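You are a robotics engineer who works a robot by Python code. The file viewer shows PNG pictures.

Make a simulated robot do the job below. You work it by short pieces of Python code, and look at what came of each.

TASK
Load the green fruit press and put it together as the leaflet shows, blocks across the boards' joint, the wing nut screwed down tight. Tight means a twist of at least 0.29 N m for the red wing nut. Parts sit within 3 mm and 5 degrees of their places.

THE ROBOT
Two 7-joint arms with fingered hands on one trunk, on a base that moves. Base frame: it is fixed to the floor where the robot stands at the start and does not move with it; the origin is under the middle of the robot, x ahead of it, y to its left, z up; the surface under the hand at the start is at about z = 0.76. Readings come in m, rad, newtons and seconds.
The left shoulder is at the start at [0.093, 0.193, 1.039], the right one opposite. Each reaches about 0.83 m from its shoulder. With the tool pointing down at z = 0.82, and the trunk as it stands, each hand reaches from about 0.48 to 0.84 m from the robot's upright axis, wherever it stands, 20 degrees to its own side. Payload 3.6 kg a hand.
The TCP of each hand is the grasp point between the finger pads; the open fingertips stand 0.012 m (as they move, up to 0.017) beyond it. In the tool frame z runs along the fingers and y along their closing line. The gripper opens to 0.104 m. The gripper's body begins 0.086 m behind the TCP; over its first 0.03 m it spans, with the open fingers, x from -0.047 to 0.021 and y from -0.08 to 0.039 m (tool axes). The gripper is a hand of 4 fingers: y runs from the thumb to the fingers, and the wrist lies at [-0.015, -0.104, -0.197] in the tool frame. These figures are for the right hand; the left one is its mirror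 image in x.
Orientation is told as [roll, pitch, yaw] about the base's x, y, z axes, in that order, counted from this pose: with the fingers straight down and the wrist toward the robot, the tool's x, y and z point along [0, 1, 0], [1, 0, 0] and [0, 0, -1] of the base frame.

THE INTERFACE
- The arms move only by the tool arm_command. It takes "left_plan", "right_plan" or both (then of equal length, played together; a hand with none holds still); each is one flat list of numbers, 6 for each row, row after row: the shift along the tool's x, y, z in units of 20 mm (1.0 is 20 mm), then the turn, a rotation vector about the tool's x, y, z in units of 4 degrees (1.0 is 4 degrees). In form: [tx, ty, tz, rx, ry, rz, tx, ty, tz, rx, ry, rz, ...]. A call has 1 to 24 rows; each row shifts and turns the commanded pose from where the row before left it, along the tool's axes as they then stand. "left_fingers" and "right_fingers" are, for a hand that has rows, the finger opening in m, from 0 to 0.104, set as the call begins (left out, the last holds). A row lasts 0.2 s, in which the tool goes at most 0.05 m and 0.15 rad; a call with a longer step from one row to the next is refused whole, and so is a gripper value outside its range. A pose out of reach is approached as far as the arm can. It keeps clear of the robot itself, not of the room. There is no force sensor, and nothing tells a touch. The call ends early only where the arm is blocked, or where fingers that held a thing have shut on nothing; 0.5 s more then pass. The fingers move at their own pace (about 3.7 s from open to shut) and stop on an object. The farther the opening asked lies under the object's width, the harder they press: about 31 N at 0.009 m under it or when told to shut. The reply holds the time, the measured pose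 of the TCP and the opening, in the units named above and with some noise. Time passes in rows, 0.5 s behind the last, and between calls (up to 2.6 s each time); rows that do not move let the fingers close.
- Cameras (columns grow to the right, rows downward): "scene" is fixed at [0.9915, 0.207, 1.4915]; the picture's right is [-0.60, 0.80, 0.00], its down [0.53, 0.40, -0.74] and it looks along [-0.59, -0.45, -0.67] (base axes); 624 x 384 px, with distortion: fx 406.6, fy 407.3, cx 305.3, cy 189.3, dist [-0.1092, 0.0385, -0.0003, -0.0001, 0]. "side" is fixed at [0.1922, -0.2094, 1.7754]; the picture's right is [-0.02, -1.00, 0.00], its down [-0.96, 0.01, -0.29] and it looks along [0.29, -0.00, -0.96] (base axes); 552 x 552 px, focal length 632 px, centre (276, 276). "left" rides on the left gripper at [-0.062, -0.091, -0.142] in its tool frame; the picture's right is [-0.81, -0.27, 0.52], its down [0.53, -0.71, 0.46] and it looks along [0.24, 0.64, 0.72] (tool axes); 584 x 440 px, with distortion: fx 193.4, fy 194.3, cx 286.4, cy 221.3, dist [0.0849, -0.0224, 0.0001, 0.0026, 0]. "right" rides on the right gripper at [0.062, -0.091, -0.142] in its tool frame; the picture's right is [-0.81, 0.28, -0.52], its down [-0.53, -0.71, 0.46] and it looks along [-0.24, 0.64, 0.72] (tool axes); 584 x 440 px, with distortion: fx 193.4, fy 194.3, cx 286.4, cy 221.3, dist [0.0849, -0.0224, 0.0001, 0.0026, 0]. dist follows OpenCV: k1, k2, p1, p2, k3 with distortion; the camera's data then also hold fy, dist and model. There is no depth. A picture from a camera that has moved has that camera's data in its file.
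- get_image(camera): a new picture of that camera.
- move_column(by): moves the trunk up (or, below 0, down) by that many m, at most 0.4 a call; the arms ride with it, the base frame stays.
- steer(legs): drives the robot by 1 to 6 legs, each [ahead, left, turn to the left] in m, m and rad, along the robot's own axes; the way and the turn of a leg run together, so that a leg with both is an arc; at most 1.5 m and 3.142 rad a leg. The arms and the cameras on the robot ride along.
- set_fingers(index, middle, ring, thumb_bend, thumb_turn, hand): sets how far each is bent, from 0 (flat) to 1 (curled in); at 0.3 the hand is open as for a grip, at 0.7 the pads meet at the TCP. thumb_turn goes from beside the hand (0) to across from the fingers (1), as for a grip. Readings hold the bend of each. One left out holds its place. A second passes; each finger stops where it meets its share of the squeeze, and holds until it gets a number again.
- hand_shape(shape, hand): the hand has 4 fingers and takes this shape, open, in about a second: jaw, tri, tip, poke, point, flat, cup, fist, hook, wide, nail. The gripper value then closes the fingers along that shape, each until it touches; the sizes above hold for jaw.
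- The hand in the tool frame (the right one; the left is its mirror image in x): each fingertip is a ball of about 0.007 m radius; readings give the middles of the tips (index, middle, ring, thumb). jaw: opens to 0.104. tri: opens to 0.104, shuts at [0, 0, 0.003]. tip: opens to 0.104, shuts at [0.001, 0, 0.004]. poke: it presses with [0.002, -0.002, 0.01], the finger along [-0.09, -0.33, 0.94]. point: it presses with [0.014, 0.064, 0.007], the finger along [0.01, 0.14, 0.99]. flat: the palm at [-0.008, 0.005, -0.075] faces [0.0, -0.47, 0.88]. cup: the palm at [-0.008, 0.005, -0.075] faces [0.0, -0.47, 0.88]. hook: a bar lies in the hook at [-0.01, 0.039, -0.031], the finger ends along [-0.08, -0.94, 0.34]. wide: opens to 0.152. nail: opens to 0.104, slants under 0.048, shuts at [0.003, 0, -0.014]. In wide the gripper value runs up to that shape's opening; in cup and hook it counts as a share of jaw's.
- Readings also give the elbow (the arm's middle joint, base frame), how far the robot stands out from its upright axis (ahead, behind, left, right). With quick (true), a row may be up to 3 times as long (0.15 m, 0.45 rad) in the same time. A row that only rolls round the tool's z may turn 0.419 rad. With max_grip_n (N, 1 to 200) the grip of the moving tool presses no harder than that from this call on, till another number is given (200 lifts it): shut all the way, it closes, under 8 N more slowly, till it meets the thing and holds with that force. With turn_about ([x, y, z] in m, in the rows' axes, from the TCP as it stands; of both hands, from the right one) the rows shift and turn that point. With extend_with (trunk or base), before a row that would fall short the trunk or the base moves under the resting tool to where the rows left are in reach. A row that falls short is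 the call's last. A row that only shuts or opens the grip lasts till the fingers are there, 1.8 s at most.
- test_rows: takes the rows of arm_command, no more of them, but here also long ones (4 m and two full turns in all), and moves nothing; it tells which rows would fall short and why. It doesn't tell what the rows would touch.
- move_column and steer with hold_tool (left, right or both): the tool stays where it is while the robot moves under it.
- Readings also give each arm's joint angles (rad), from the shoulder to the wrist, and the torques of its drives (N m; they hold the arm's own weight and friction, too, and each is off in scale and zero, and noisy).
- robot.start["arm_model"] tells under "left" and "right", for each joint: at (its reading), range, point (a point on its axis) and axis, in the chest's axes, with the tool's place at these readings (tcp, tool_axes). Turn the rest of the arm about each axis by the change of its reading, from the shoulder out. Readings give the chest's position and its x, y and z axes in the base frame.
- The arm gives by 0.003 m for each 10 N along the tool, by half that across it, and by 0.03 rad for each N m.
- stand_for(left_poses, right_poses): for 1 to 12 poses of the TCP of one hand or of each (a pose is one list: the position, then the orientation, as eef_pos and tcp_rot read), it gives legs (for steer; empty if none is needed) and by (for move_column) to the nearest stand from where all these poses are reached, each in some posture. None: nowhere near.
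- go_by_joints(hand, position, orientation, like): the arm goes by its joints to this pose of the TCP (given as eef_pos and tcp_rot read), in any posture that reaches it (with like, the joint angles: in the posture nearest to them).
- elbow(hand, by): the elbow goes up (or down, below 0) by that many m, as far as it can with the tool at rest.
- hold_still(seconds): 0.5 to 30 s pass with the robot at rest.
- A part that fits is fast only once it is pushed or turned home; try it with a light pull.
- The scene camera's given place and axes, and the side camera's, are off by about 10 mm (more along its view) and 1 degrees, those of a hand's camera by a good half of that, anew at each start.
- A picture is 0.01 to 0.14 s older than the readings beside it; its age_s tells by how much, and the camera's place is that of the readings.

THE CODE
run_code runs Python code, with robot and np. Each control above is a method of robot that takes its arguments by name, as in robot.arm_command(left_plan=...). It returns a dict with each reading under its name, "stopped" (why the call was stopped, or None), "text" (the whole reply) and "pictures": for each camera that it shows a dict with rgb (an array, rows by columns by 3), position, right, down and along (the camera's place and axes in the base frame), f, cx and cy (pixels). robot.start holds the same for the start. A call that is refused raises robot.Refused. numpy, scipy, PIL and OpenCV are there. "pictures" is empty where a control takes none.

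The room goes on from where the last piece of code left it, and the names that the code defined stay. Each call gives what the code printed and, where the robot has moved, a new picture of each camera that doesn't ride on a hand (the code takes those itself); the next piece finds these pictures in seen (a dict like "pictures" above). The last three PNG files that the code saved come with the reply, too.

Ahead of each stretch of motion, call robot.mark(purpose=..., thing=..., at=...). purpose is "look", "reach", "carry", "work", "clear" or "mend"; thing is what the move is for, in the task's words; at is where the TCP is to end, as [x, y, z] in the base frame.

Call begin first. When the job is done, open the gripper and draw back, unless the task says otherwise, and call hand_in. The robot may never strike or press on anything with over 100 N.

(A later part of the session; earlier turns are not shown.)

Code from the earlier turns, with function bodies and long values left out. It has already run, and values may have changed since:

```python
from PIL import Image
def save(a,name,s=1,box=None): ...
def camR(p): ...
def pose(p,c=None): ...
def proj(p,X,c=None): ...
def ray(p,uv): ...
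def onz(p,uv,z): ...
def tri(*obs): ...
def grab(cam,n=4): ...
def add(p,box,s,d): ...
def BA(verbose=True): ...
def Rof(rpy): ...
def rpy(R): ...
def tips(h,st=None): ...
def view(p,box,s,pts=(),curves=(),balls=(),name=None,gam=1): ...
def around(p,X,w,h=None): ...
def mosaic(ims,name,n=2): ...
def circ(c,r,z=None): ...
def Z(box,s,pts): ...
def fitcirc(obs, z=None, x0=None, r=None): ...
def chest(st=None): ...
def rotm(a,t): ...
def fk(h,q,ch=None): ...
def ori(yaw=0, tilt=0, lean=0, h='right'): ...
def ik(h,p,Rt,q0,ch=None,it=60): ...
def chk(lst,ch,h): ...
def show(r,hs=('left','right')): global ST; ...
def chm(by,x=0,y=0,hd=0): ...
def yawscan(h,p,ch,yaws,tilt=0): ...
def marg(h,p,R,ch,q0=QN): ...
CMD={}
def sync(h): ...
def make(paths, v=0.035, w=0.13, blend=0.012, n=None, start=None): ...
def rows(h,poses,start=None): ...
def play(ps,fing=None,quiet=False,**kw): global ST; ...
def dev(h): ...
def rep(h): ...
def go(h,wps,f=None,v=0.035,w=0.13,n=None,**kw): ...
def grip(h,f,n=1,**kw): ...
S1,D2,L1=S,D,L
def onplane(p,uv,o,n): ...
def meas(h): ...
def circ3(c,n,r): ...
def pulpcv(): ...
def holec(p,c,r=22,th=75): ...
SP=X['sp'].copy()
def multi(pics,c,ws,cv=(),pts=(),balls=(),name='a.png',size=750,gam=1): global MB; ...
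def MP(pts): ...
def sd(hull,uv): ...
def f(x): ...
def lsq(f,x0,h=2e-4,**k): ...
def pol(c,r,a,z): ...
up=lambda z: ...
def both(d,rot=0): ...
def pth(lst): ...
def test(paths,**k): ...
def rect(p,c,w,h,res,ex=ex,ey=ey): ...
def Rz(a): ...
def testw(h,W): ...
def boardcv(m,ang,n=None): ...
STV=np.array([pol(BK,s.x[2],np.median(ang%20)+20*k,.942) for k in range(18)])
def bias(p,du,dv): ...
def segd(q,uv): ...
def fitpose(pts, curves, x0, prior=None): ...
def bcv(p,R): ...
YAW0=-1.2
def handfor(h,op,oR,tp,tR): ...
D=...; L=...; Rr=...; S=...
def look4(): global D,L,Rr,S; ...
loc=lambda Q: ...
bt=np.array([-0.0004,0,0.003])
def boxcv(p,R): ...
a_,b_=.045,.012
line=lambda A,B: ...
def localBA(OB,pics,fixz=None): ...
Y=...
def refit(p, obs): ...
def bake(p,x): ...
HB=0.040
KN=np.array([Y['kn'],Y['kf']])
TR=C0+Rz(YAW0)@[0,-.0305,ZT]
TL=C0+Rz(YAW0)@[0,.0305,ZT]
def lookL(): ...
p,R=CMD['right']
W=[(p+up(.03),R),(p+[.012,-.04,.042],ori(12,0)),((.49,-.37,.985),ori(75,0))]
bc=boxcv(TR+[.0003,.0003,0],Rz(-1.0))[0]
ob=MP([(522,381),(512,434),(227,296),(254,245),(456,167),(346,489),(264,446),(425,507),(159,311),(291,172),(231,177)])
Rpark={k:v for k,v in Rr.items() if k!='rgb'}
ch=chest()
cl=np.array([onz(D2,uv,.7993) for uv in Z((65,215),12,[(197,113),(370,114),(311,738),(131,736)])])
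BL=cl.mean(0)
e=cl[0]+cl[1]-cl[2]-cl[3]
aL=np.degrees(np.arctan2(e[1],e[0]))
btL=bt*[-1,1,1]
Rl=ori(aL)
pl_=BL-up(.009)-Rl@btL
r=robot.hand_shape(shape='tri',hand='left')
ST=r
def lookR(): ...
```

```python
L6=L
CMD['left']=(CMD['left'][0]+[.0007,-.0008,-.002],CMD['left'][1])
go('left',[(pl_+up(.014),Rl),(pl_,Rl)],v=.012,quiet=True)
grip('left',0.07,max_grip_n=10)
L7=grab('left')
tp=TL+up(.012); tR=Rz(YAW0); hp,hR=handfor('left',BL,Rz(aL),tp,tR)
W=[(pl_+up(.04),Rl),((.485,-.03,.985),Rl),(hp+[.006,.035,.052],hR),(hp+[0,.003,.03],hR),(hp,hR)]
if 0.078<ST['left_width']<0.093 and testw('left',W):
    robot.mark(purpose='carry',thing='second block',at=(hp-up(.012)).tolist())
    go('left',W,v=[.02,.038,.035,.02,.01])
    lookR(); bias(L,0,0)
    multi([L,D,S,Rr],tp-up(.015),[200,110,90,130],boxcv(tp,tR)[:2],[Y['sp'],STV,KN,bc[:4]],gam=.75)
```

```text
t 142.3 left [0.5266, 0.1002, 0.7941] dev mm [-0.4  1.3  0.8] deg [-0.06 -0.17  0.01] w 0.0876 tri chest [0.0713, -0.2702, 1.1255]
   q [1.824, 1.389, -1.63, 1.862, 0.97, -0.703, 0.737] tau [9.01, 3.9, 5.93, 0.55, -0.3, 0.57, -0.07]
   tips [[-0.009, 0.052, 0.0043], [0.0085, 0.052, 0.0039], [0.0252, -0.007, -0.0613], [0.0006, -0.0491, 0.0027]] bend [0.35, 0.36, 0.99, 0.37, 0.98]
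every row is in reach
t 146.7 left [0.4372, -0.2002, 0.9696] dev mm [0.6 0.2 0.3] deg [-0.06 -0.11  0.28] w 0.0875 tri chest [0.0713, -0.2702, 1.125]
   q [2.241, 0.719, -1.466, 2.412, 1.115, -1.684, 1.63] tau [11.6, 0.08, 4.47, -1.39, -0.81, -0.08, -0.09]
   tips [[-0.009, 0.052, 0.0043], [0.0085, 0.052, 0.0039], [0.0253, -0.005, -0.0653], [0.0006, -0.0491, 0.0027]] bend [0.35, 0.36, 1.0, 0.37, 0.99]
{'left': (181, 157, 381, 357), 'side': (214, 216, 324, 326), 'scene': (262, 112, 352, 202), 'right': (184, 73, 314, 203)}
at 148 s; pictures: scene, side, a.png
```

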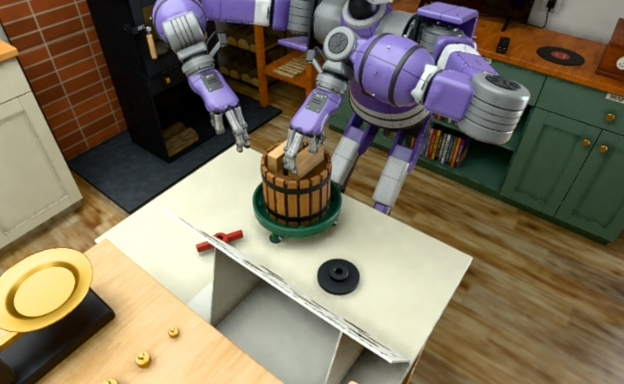

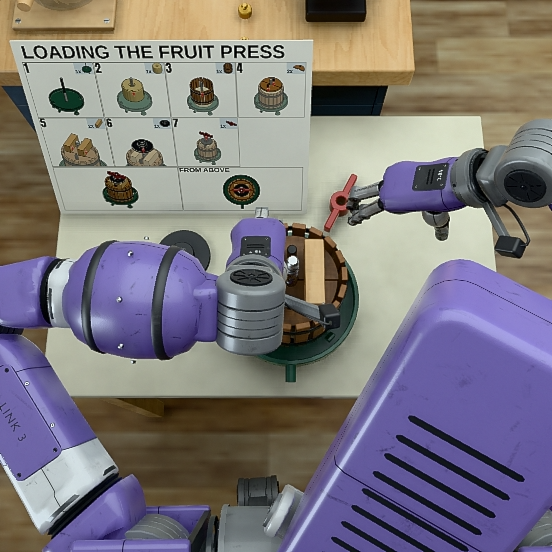

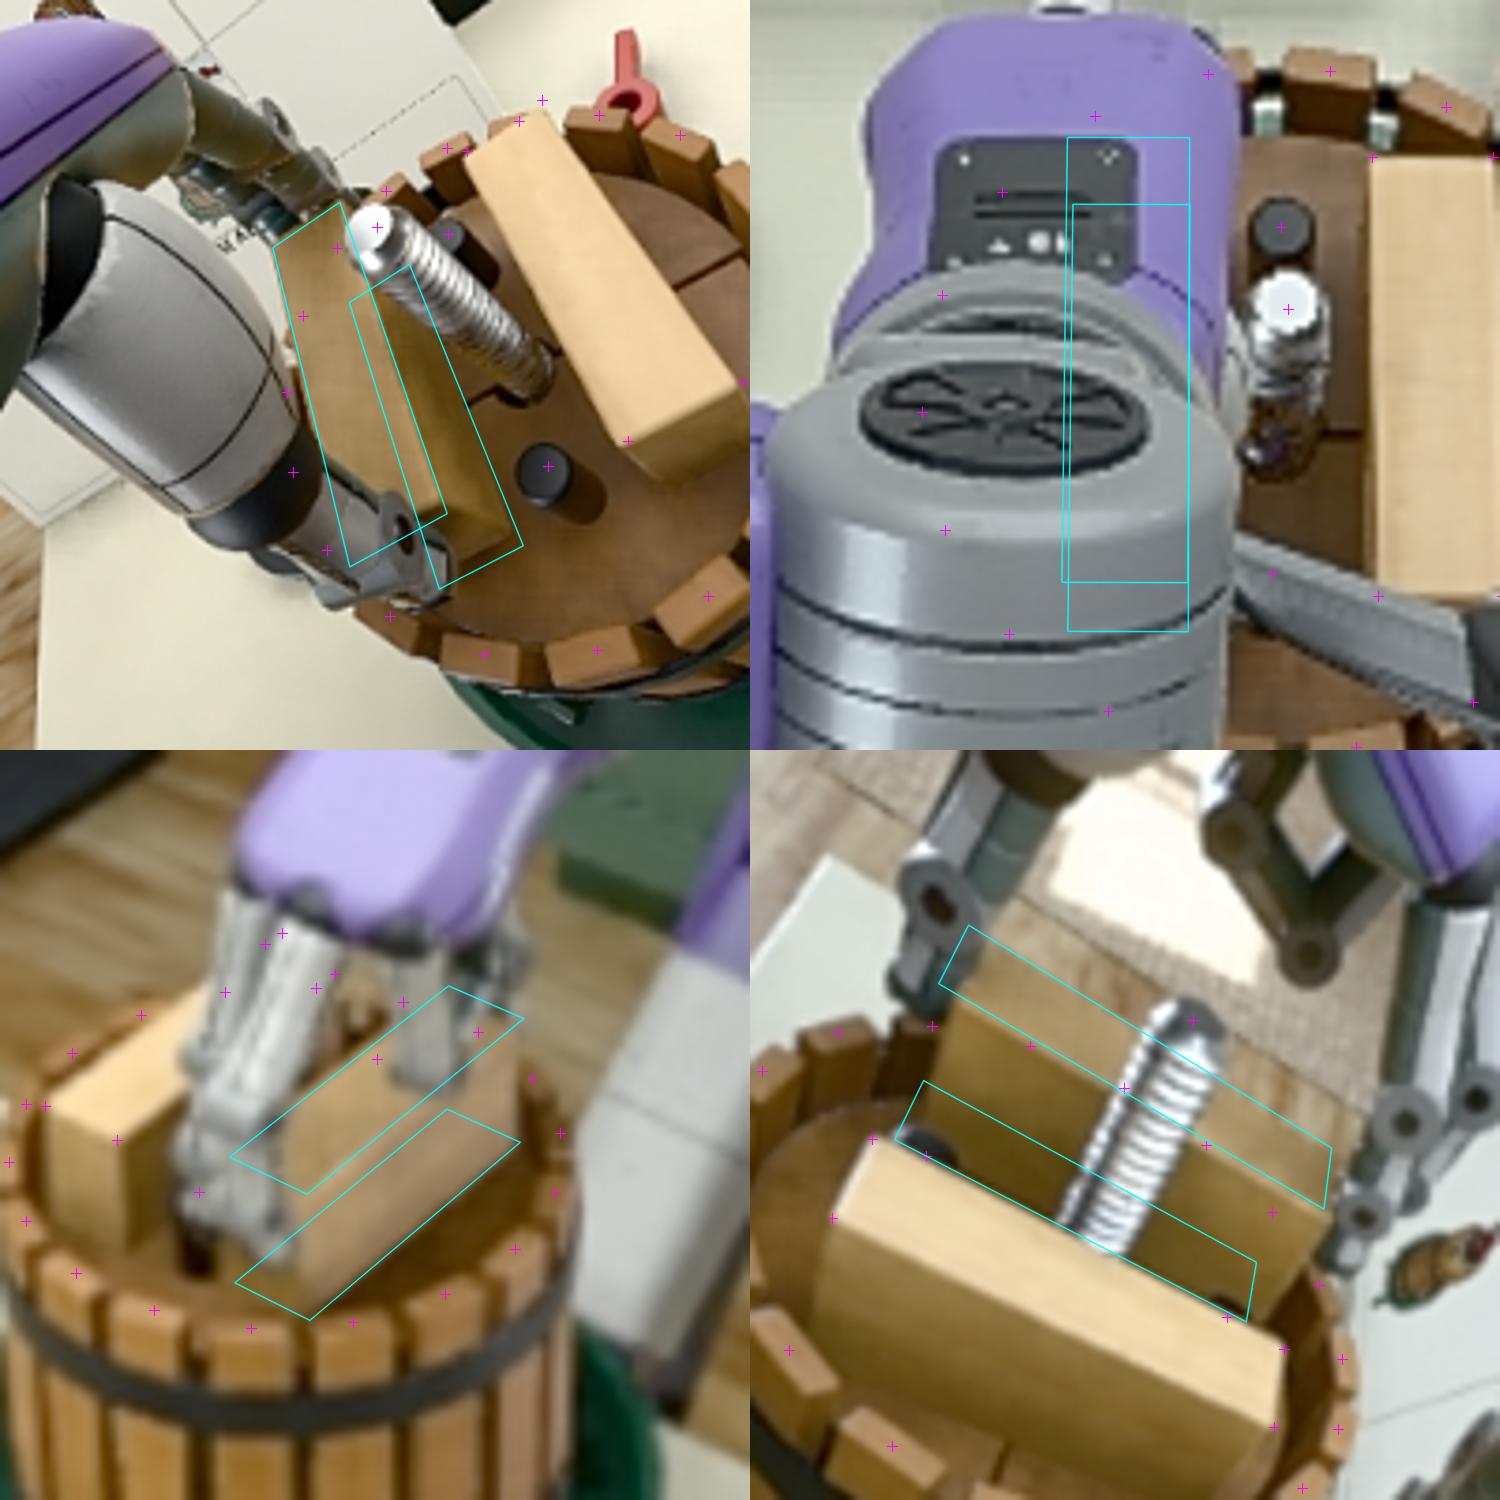

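```python
REF=np.r_[[Y['sp']],STV,KN,bc[:4]]
def autorefit(ob):
    p=ob[0][0]; q=proj(p,REF); refit(p,[(REF[np.argmin(np.linalg.norm(q-uv,axis=1))],uv) for _,uv in ob])
obsP=[((-a_,-b_,0),MP([(437,505),(953,993)])),((-a_,-b_,-HB),MP([(512,537)])),((a_,b_,0),MP([(268,247)])),((a_,b_,-HB),MP([(300,1323)])),((-a_,b_,0),MP([(518,1022)])),((a_,-b_,0),MP([(1336,1216)]))]
autorefit(MP([(466,160),(540,109),(739,386),(628,446),(369,227),(545,472),(482,660),(597,655),(707,600)]))
bp,bR=fitpose(obsP,[],[*tp,0,0,np.radians(YAW0)],prior=[.01,.01,.002,.02,.02,.03]); print('target',(TL-np.r_[SP[:2],0])*1000)
w=handfor('left',bp,bR,TL+up(-.0005),tR)
go('left',[(w[0]+up(.006),w[1]),w],v=.005,w=.04)
lookR(); bias(L,-.7,1.2)
multi([L,D,S,Rr],TL-up(.01),[200,110,90,130],boxcv(TL,tR)[:2],[REF],gam=.75)
```

```text
refit left [ 0.0012  0.001  -0.0005  0.0123 -0.003   0.0021] 1.13
rel mm [ 3.7 30.6] z 0.9753 tilt,yaw deg [ 0.2 -0.3 -1.5] rms 0.26 sd [0.2 0.3 0.3] [0.5 0.3 0.3]
target [  0.5515  30.3204 963.3331]
t 150.9 left [0.4335, -0.1999, 0.9595] dev mm [0.  0.8 2.6] deg [-0.13 -0.28  0.03] w 0.0868 tri chest [0.0712, -0.2703, 1.125]
   q [2.213, 0.723, -1.482, 2.426, 1.082, -1.677, 1.646] tau [10.66, 0.44, 3.96, -0.98, -0.65, -0.24, -0.14]
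   tips [[-0.0089, 0.0507, 0.0036], [0.0096, 0.0515, 0.0038], [0.025, -0.0049, -0.0646], [0.0006, -0.0491, 0.0027]] bend [0.36, 0.36, 1.0, 0.37, 0.98]
{'left': (176, 156, 376, 356), 'side': (214, 218, 324, 328), 'scene': (262, 115, 352, 205), 'right': (182, 77, 312, 207)}
at 152 s; pictures: scene, side, a.png
```

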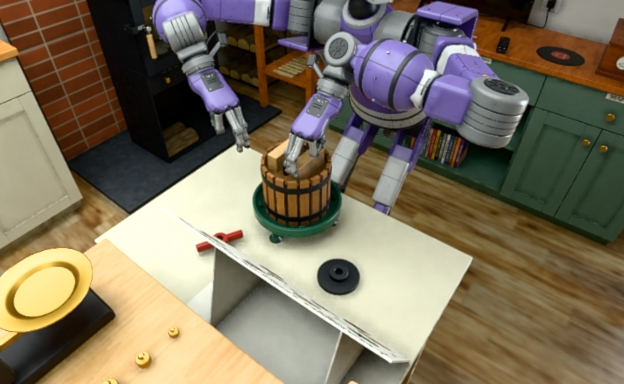

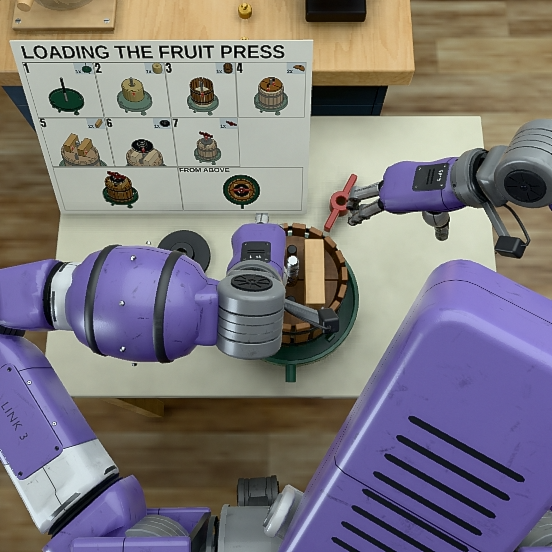

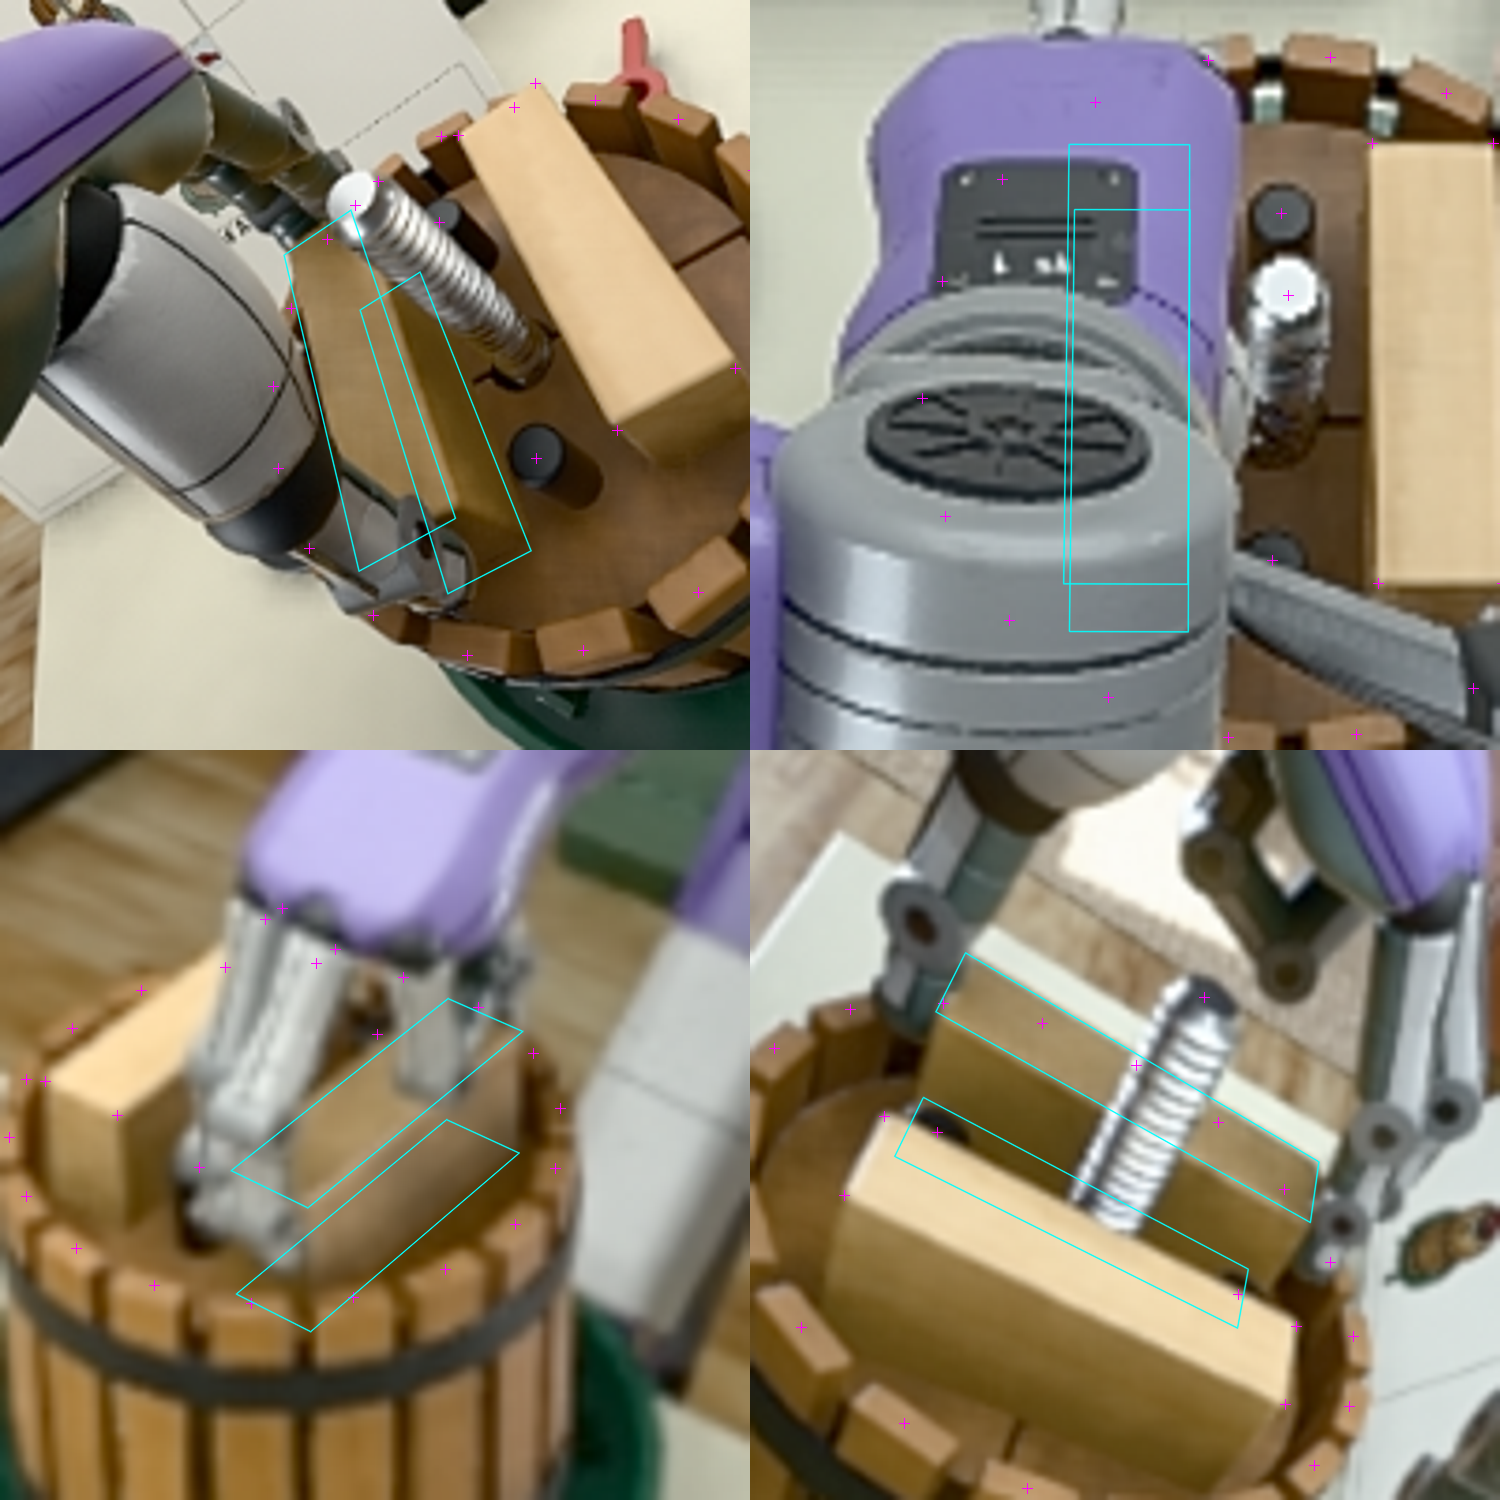

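```python
p,R=CMD['left']
robot.mark(purpose='clear',thing='second block',at=(p+up(.04)).tolist())
grip('left',0.103,quiet=True)
PL=np.array([.5256,-.0530,.7795]); Rpl=ori(-62); pp=np.r_[PL[:2],0.7745]-Rpl@np.array([0,0.0005,0.0035])
W=[(p+up(.033),R),(p+[.02,.06,.04],ori(-15)),(pp+[-.005,0,.13],ori(-55)),(pp+up(.028),Rpl)]
if testw('left',W+[(pp,Rpl),(pp+up(.04),Rpl),((.49,-.1,1.02),Rpl),((.436,-.23,1.05),Rpl),((.436,-.23,.982),Rpl)]):
    robot.mark(purpose='reach',thing='pressure plate',at=pp.tolist())
    go('left',W[:1],v=.016,quiet=True)
    go('left',W[1:],v=[.03,.038,.025],f=0.056)
    def platecv(p,R=np.eye(3)): return [circ3(p,R[:,2],.019),circ3(p,R[:,2],.0095),circ3(p-.014*R[:,2],R[:,2],.046)]
    lookR(); bias(L,0,0)
    multi([L,D,S],PL,[180,100,80],platecv(PL),balls=tips('left'),gam=.7)
    view(D,(226,210,356,340),8,curves=boxcv(TL,tR)[:1]+boxcv(TR,tR)[:1],name='b.png')
    view(L,(0,0,584,440),2,name='c.png')
```

```text
every row is in reach
t 157.8 left [0.5252, -0.0524, 0.8063] dev mm [-0.2  0.2  0.3] deg [-0.03  0.18  0.35] w 0.055 tri chest [0.0712, -0.2703, 1.1253]
   q [1.789, 1.117, -1.48, 1.735, 1.754, -0.824, -0.616] tau [11.09, 2.79, 6.03, 0.73, 0.14, 0.53, -0.15]
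   tips [[-0.0095, 0.0349, 0.004], [0.0091, 0.0349, 0.0045], [0.0254, -0.0065, -0.0546], [0.0003, -0.0359, 0.0029]] bend [0.49, 0.48, 0.95, 0.49, 1.0]
{'left': (198, 172, 378, 352), 'side': (131, 203, 231, 303), 'scene': (299, 231, 379, 311)}
at 159 s; pictures: scene, side, a.png, b.png, c.png
```

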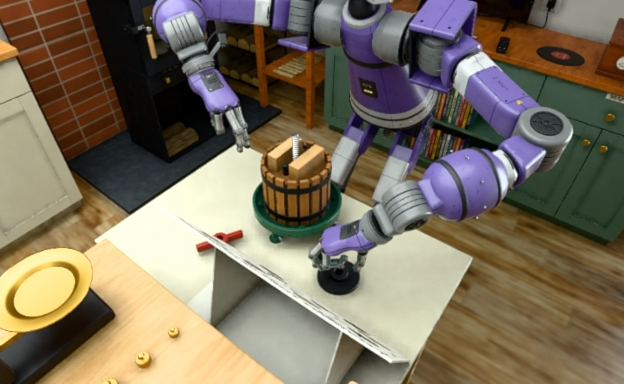

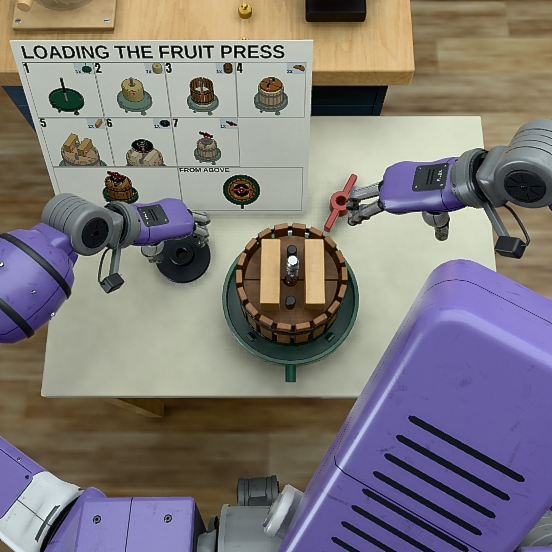

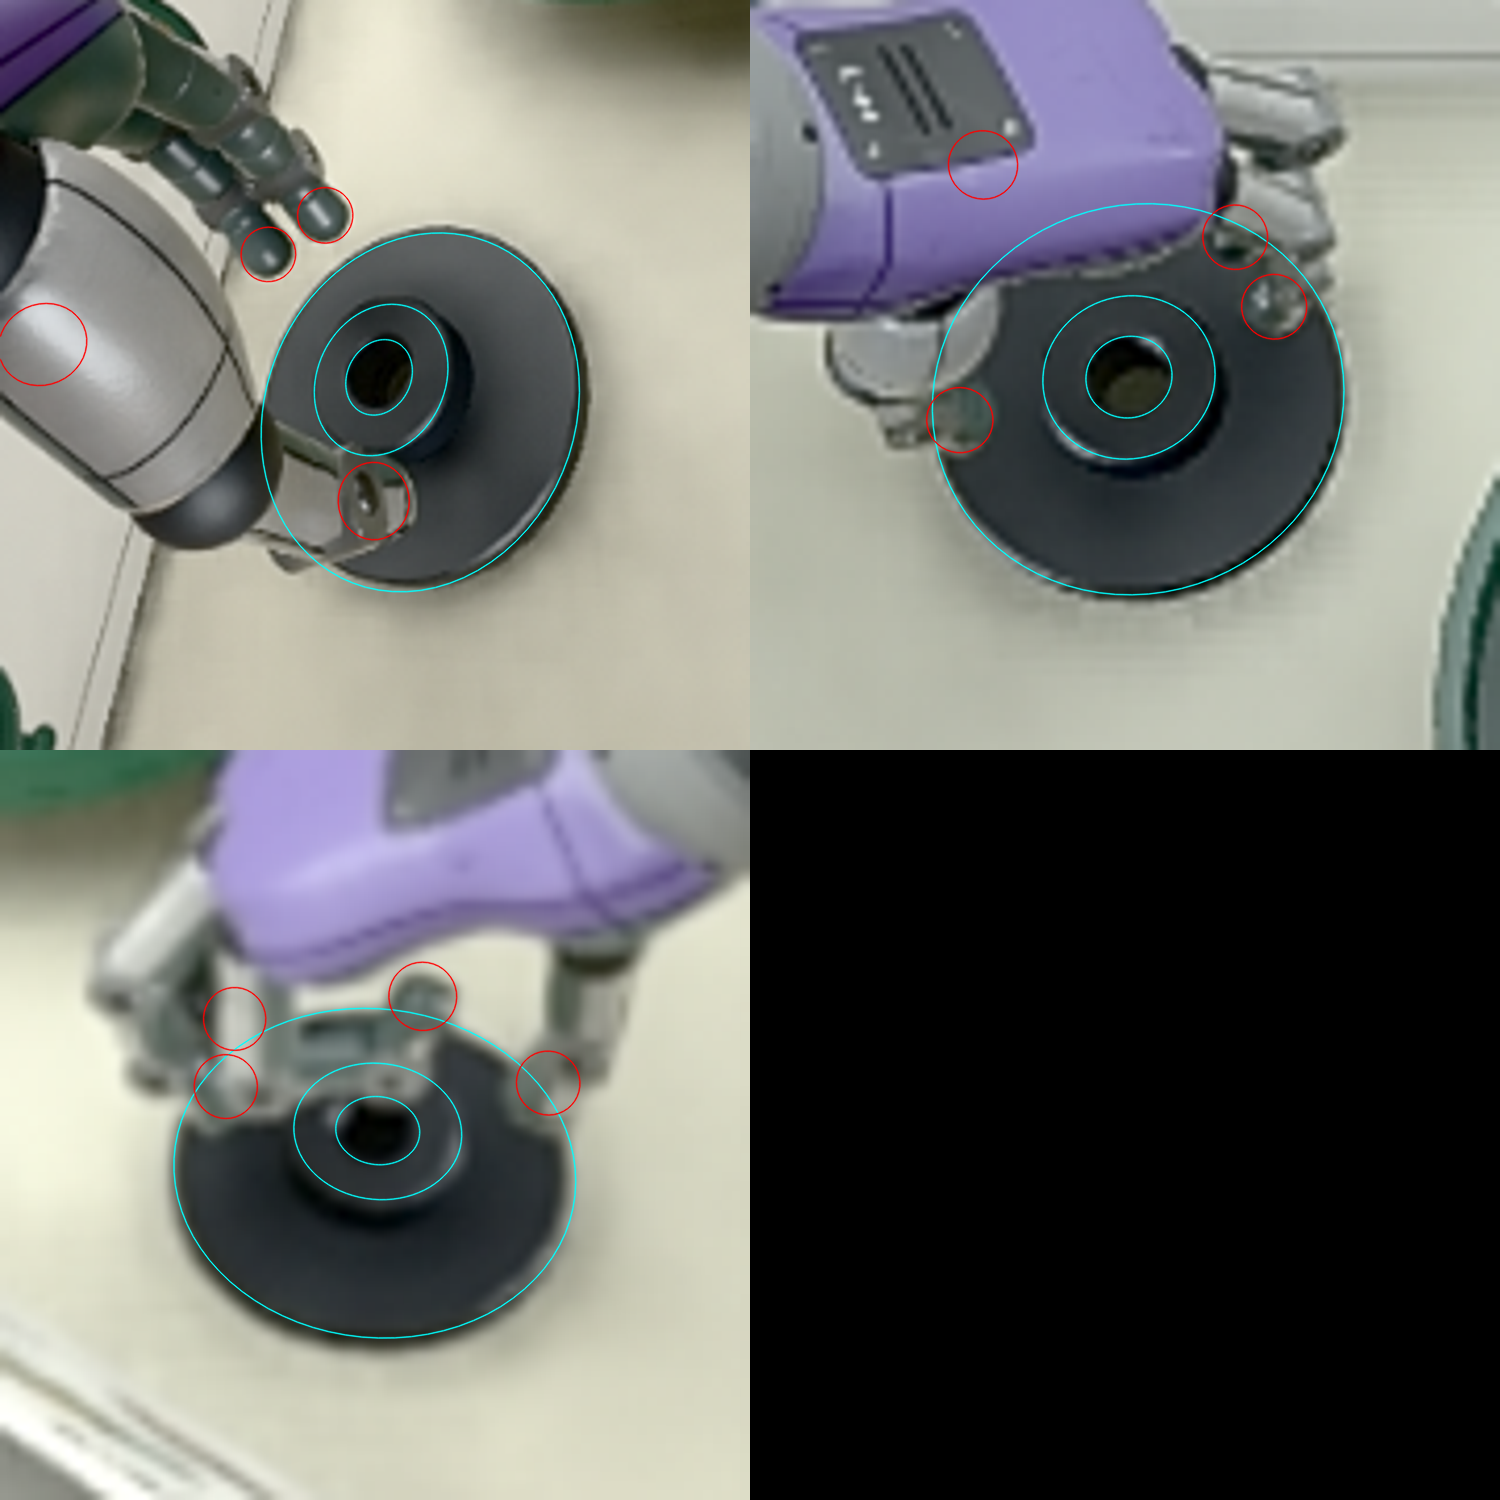

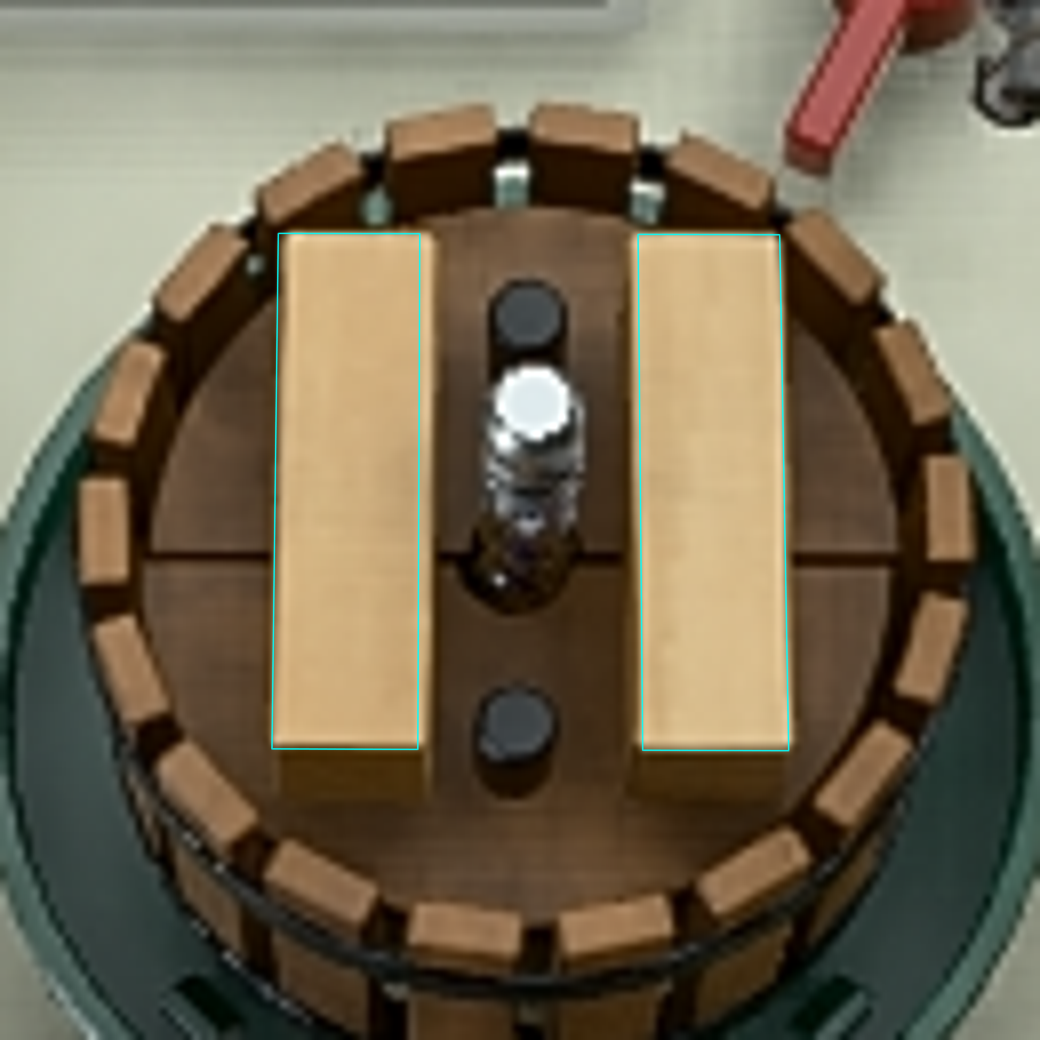

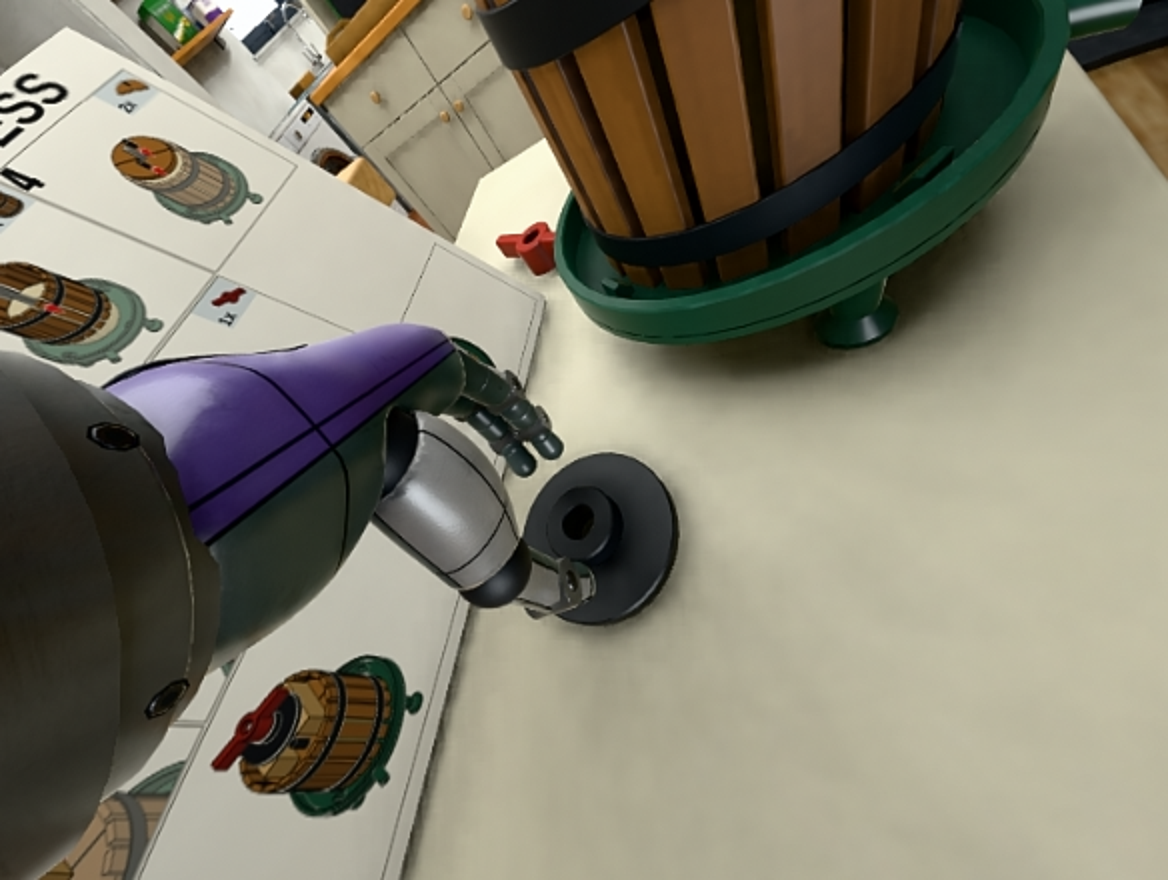

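```python
import inspect
look4()
print(PL,pp,CMD['left'][0])
multi([L,S,Rr,D],PL,[150,110,150,110],cv=platecv(PL),balls=tips('left'),gam=0.6)
Image.fromarray(np.clip(S['rgb'],0,255).astype(np.uint8)).resize((1248,768),Image.BICUBIC).save('b.png')
rep('left')
```

```text
[ 0.5256 -0.053   0.7795] [ 0.5254 -0.0526  0.778 ] [ 0.5254 -0.0526  0.806 ]
{'left': (214, 187, 364, 337), 'scene': (284, 216, 394, 326), 'right': (190, 101, 340, 251), 'side': (126, 198, 236, 308)}
t 157.8 left [0.5252, -0.0524, 0.8063] dev mm [-0.2  0.2  0.3] deg [-0.03  0.18  0.35] w 0.055 tri chest [0.0712, -0.2703, 1.1253]
   q [1.789, 1.117, -1.48, 1.735, 1.754, -0.824, -0.616] tau [11.09, 2.79, 6.03, 0.73, 0.14, 0.53, -0.15]
   tips [[-0.0095, 0.0349, 0.004], [0.0091, 0.0349, 0.0045], [0.0254, -0.0065, -0.0546], [0.0003, -0.0359, 0.0029]] bend [0.49, 0.48, 0.95, 0.49, 1.0]
at 162 s; pictures: a.png, b.png
```

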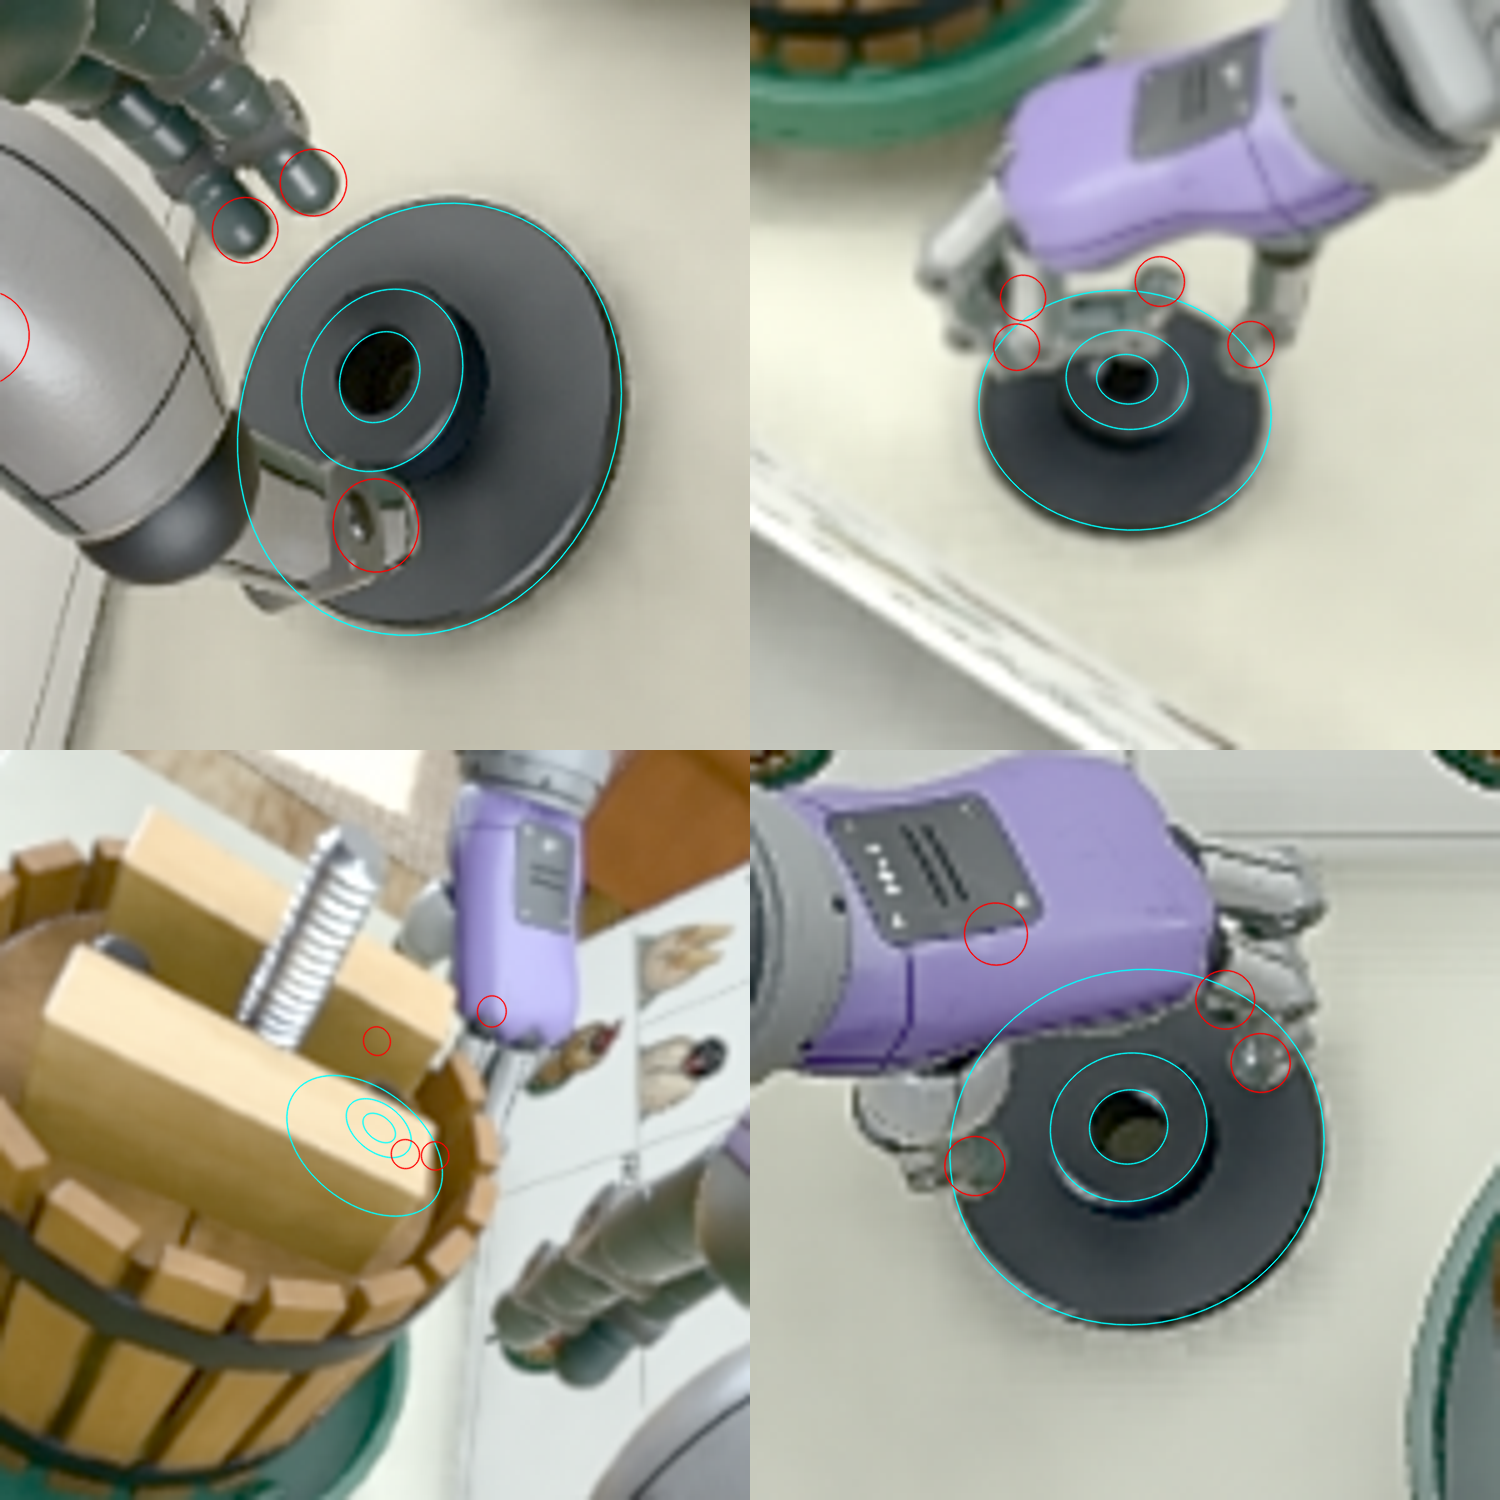

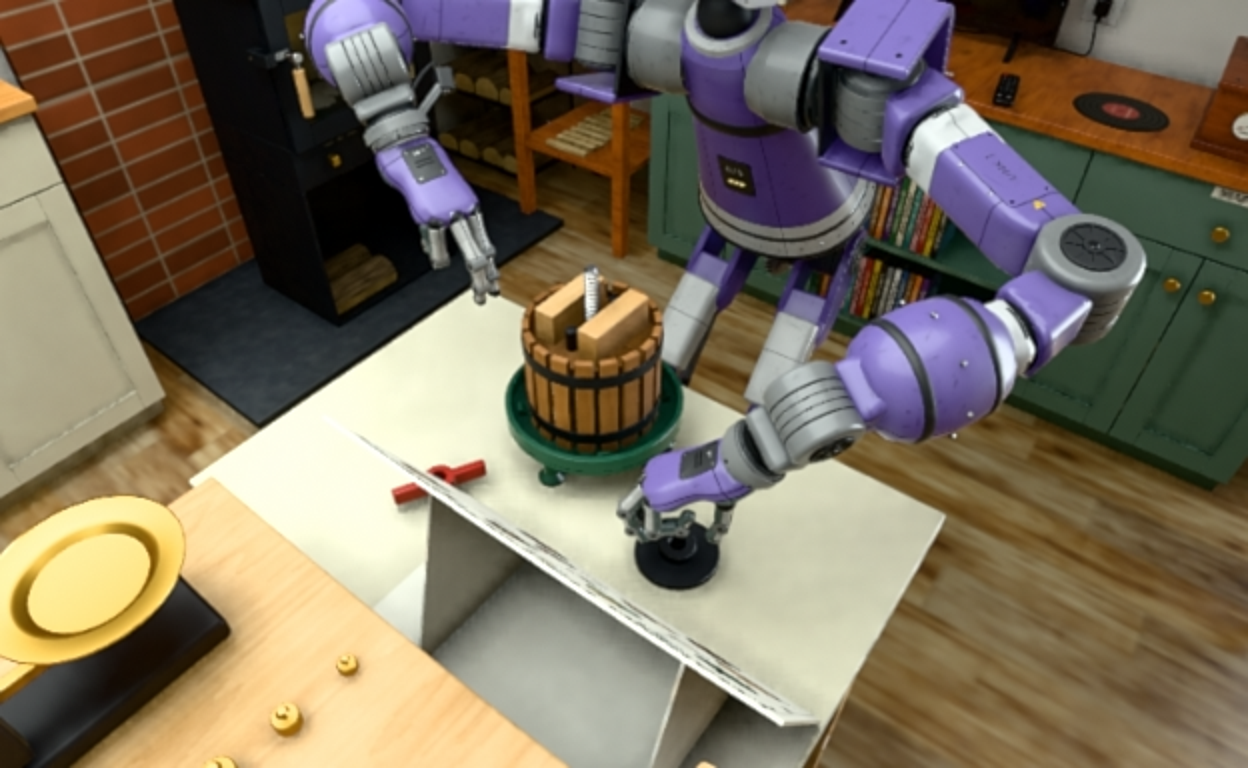

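```python
robot.mark(purpose='reach',thing='pressure plate',at=[float(x) for x in pp])
go('left',[(pp,Rpl)],v=0.015)
grip('left',0.028,max_grip_n=14)
look4()
multi([L,S,Rr,D],PL,[150,110,150,110],cv=platecv(PL),balls=tips('left'),gam=0.6)
```

```text
t 162.6 left [0.5246, -0.052, 0.7817] dev mm [-0.8  0.6  3.7] deg [-0.13 -0.   -0.11] w 0.055 tri chest [0.0709, -0.2704, 1.1253]
   q [1.731, 1.094, -1.484, 1.695, 1.754, -0.778, -0.67] tau [9.82, 3.97, 4.44, 0.73, -0.01, 0.07, -0.15]
   tips [[-0.0095, 0.0349, 0.004], [0.0091, 0.0349, 0.0045], [0.0254, -0.0065, -0.0546], [0.0003, -0.0359, 0.0029]] bend [0.49, 0.49, 0.95, 0.49, 1.0]
t 163.9 left [0.5247, -0.0515, 0.7816] dev mm [-0.7  1.1  3.6] deg [-0.13  0.12  0.01] w 0.0342 tri chest [0.071, -0.2703, 1.1253]
   q [1.733, 1.094, -1.484, 1.693, 1.752, -0.78, -0.667] tau [10.58, 3.29, 4.75, 1.51, -0.12, 0.03, -0.12]
   tips [[-0.0096, 0.0235, 0.0037], [0.009, 0.022, 0.0029], [0.0247, -0.0066, -0.0603], [0.0, -0.0253, 0.0029]] bend [0.58, 0.59, 0.99, 0.57, 1.0]
{'left': (201, 178, 351, 328), 'scene': (284, 216, 394, 326), 'right': (190, 101, 340, 251), 'side': (126, 198, 236, 308)}
at 165 s; pictures: scene, side, a.png
```

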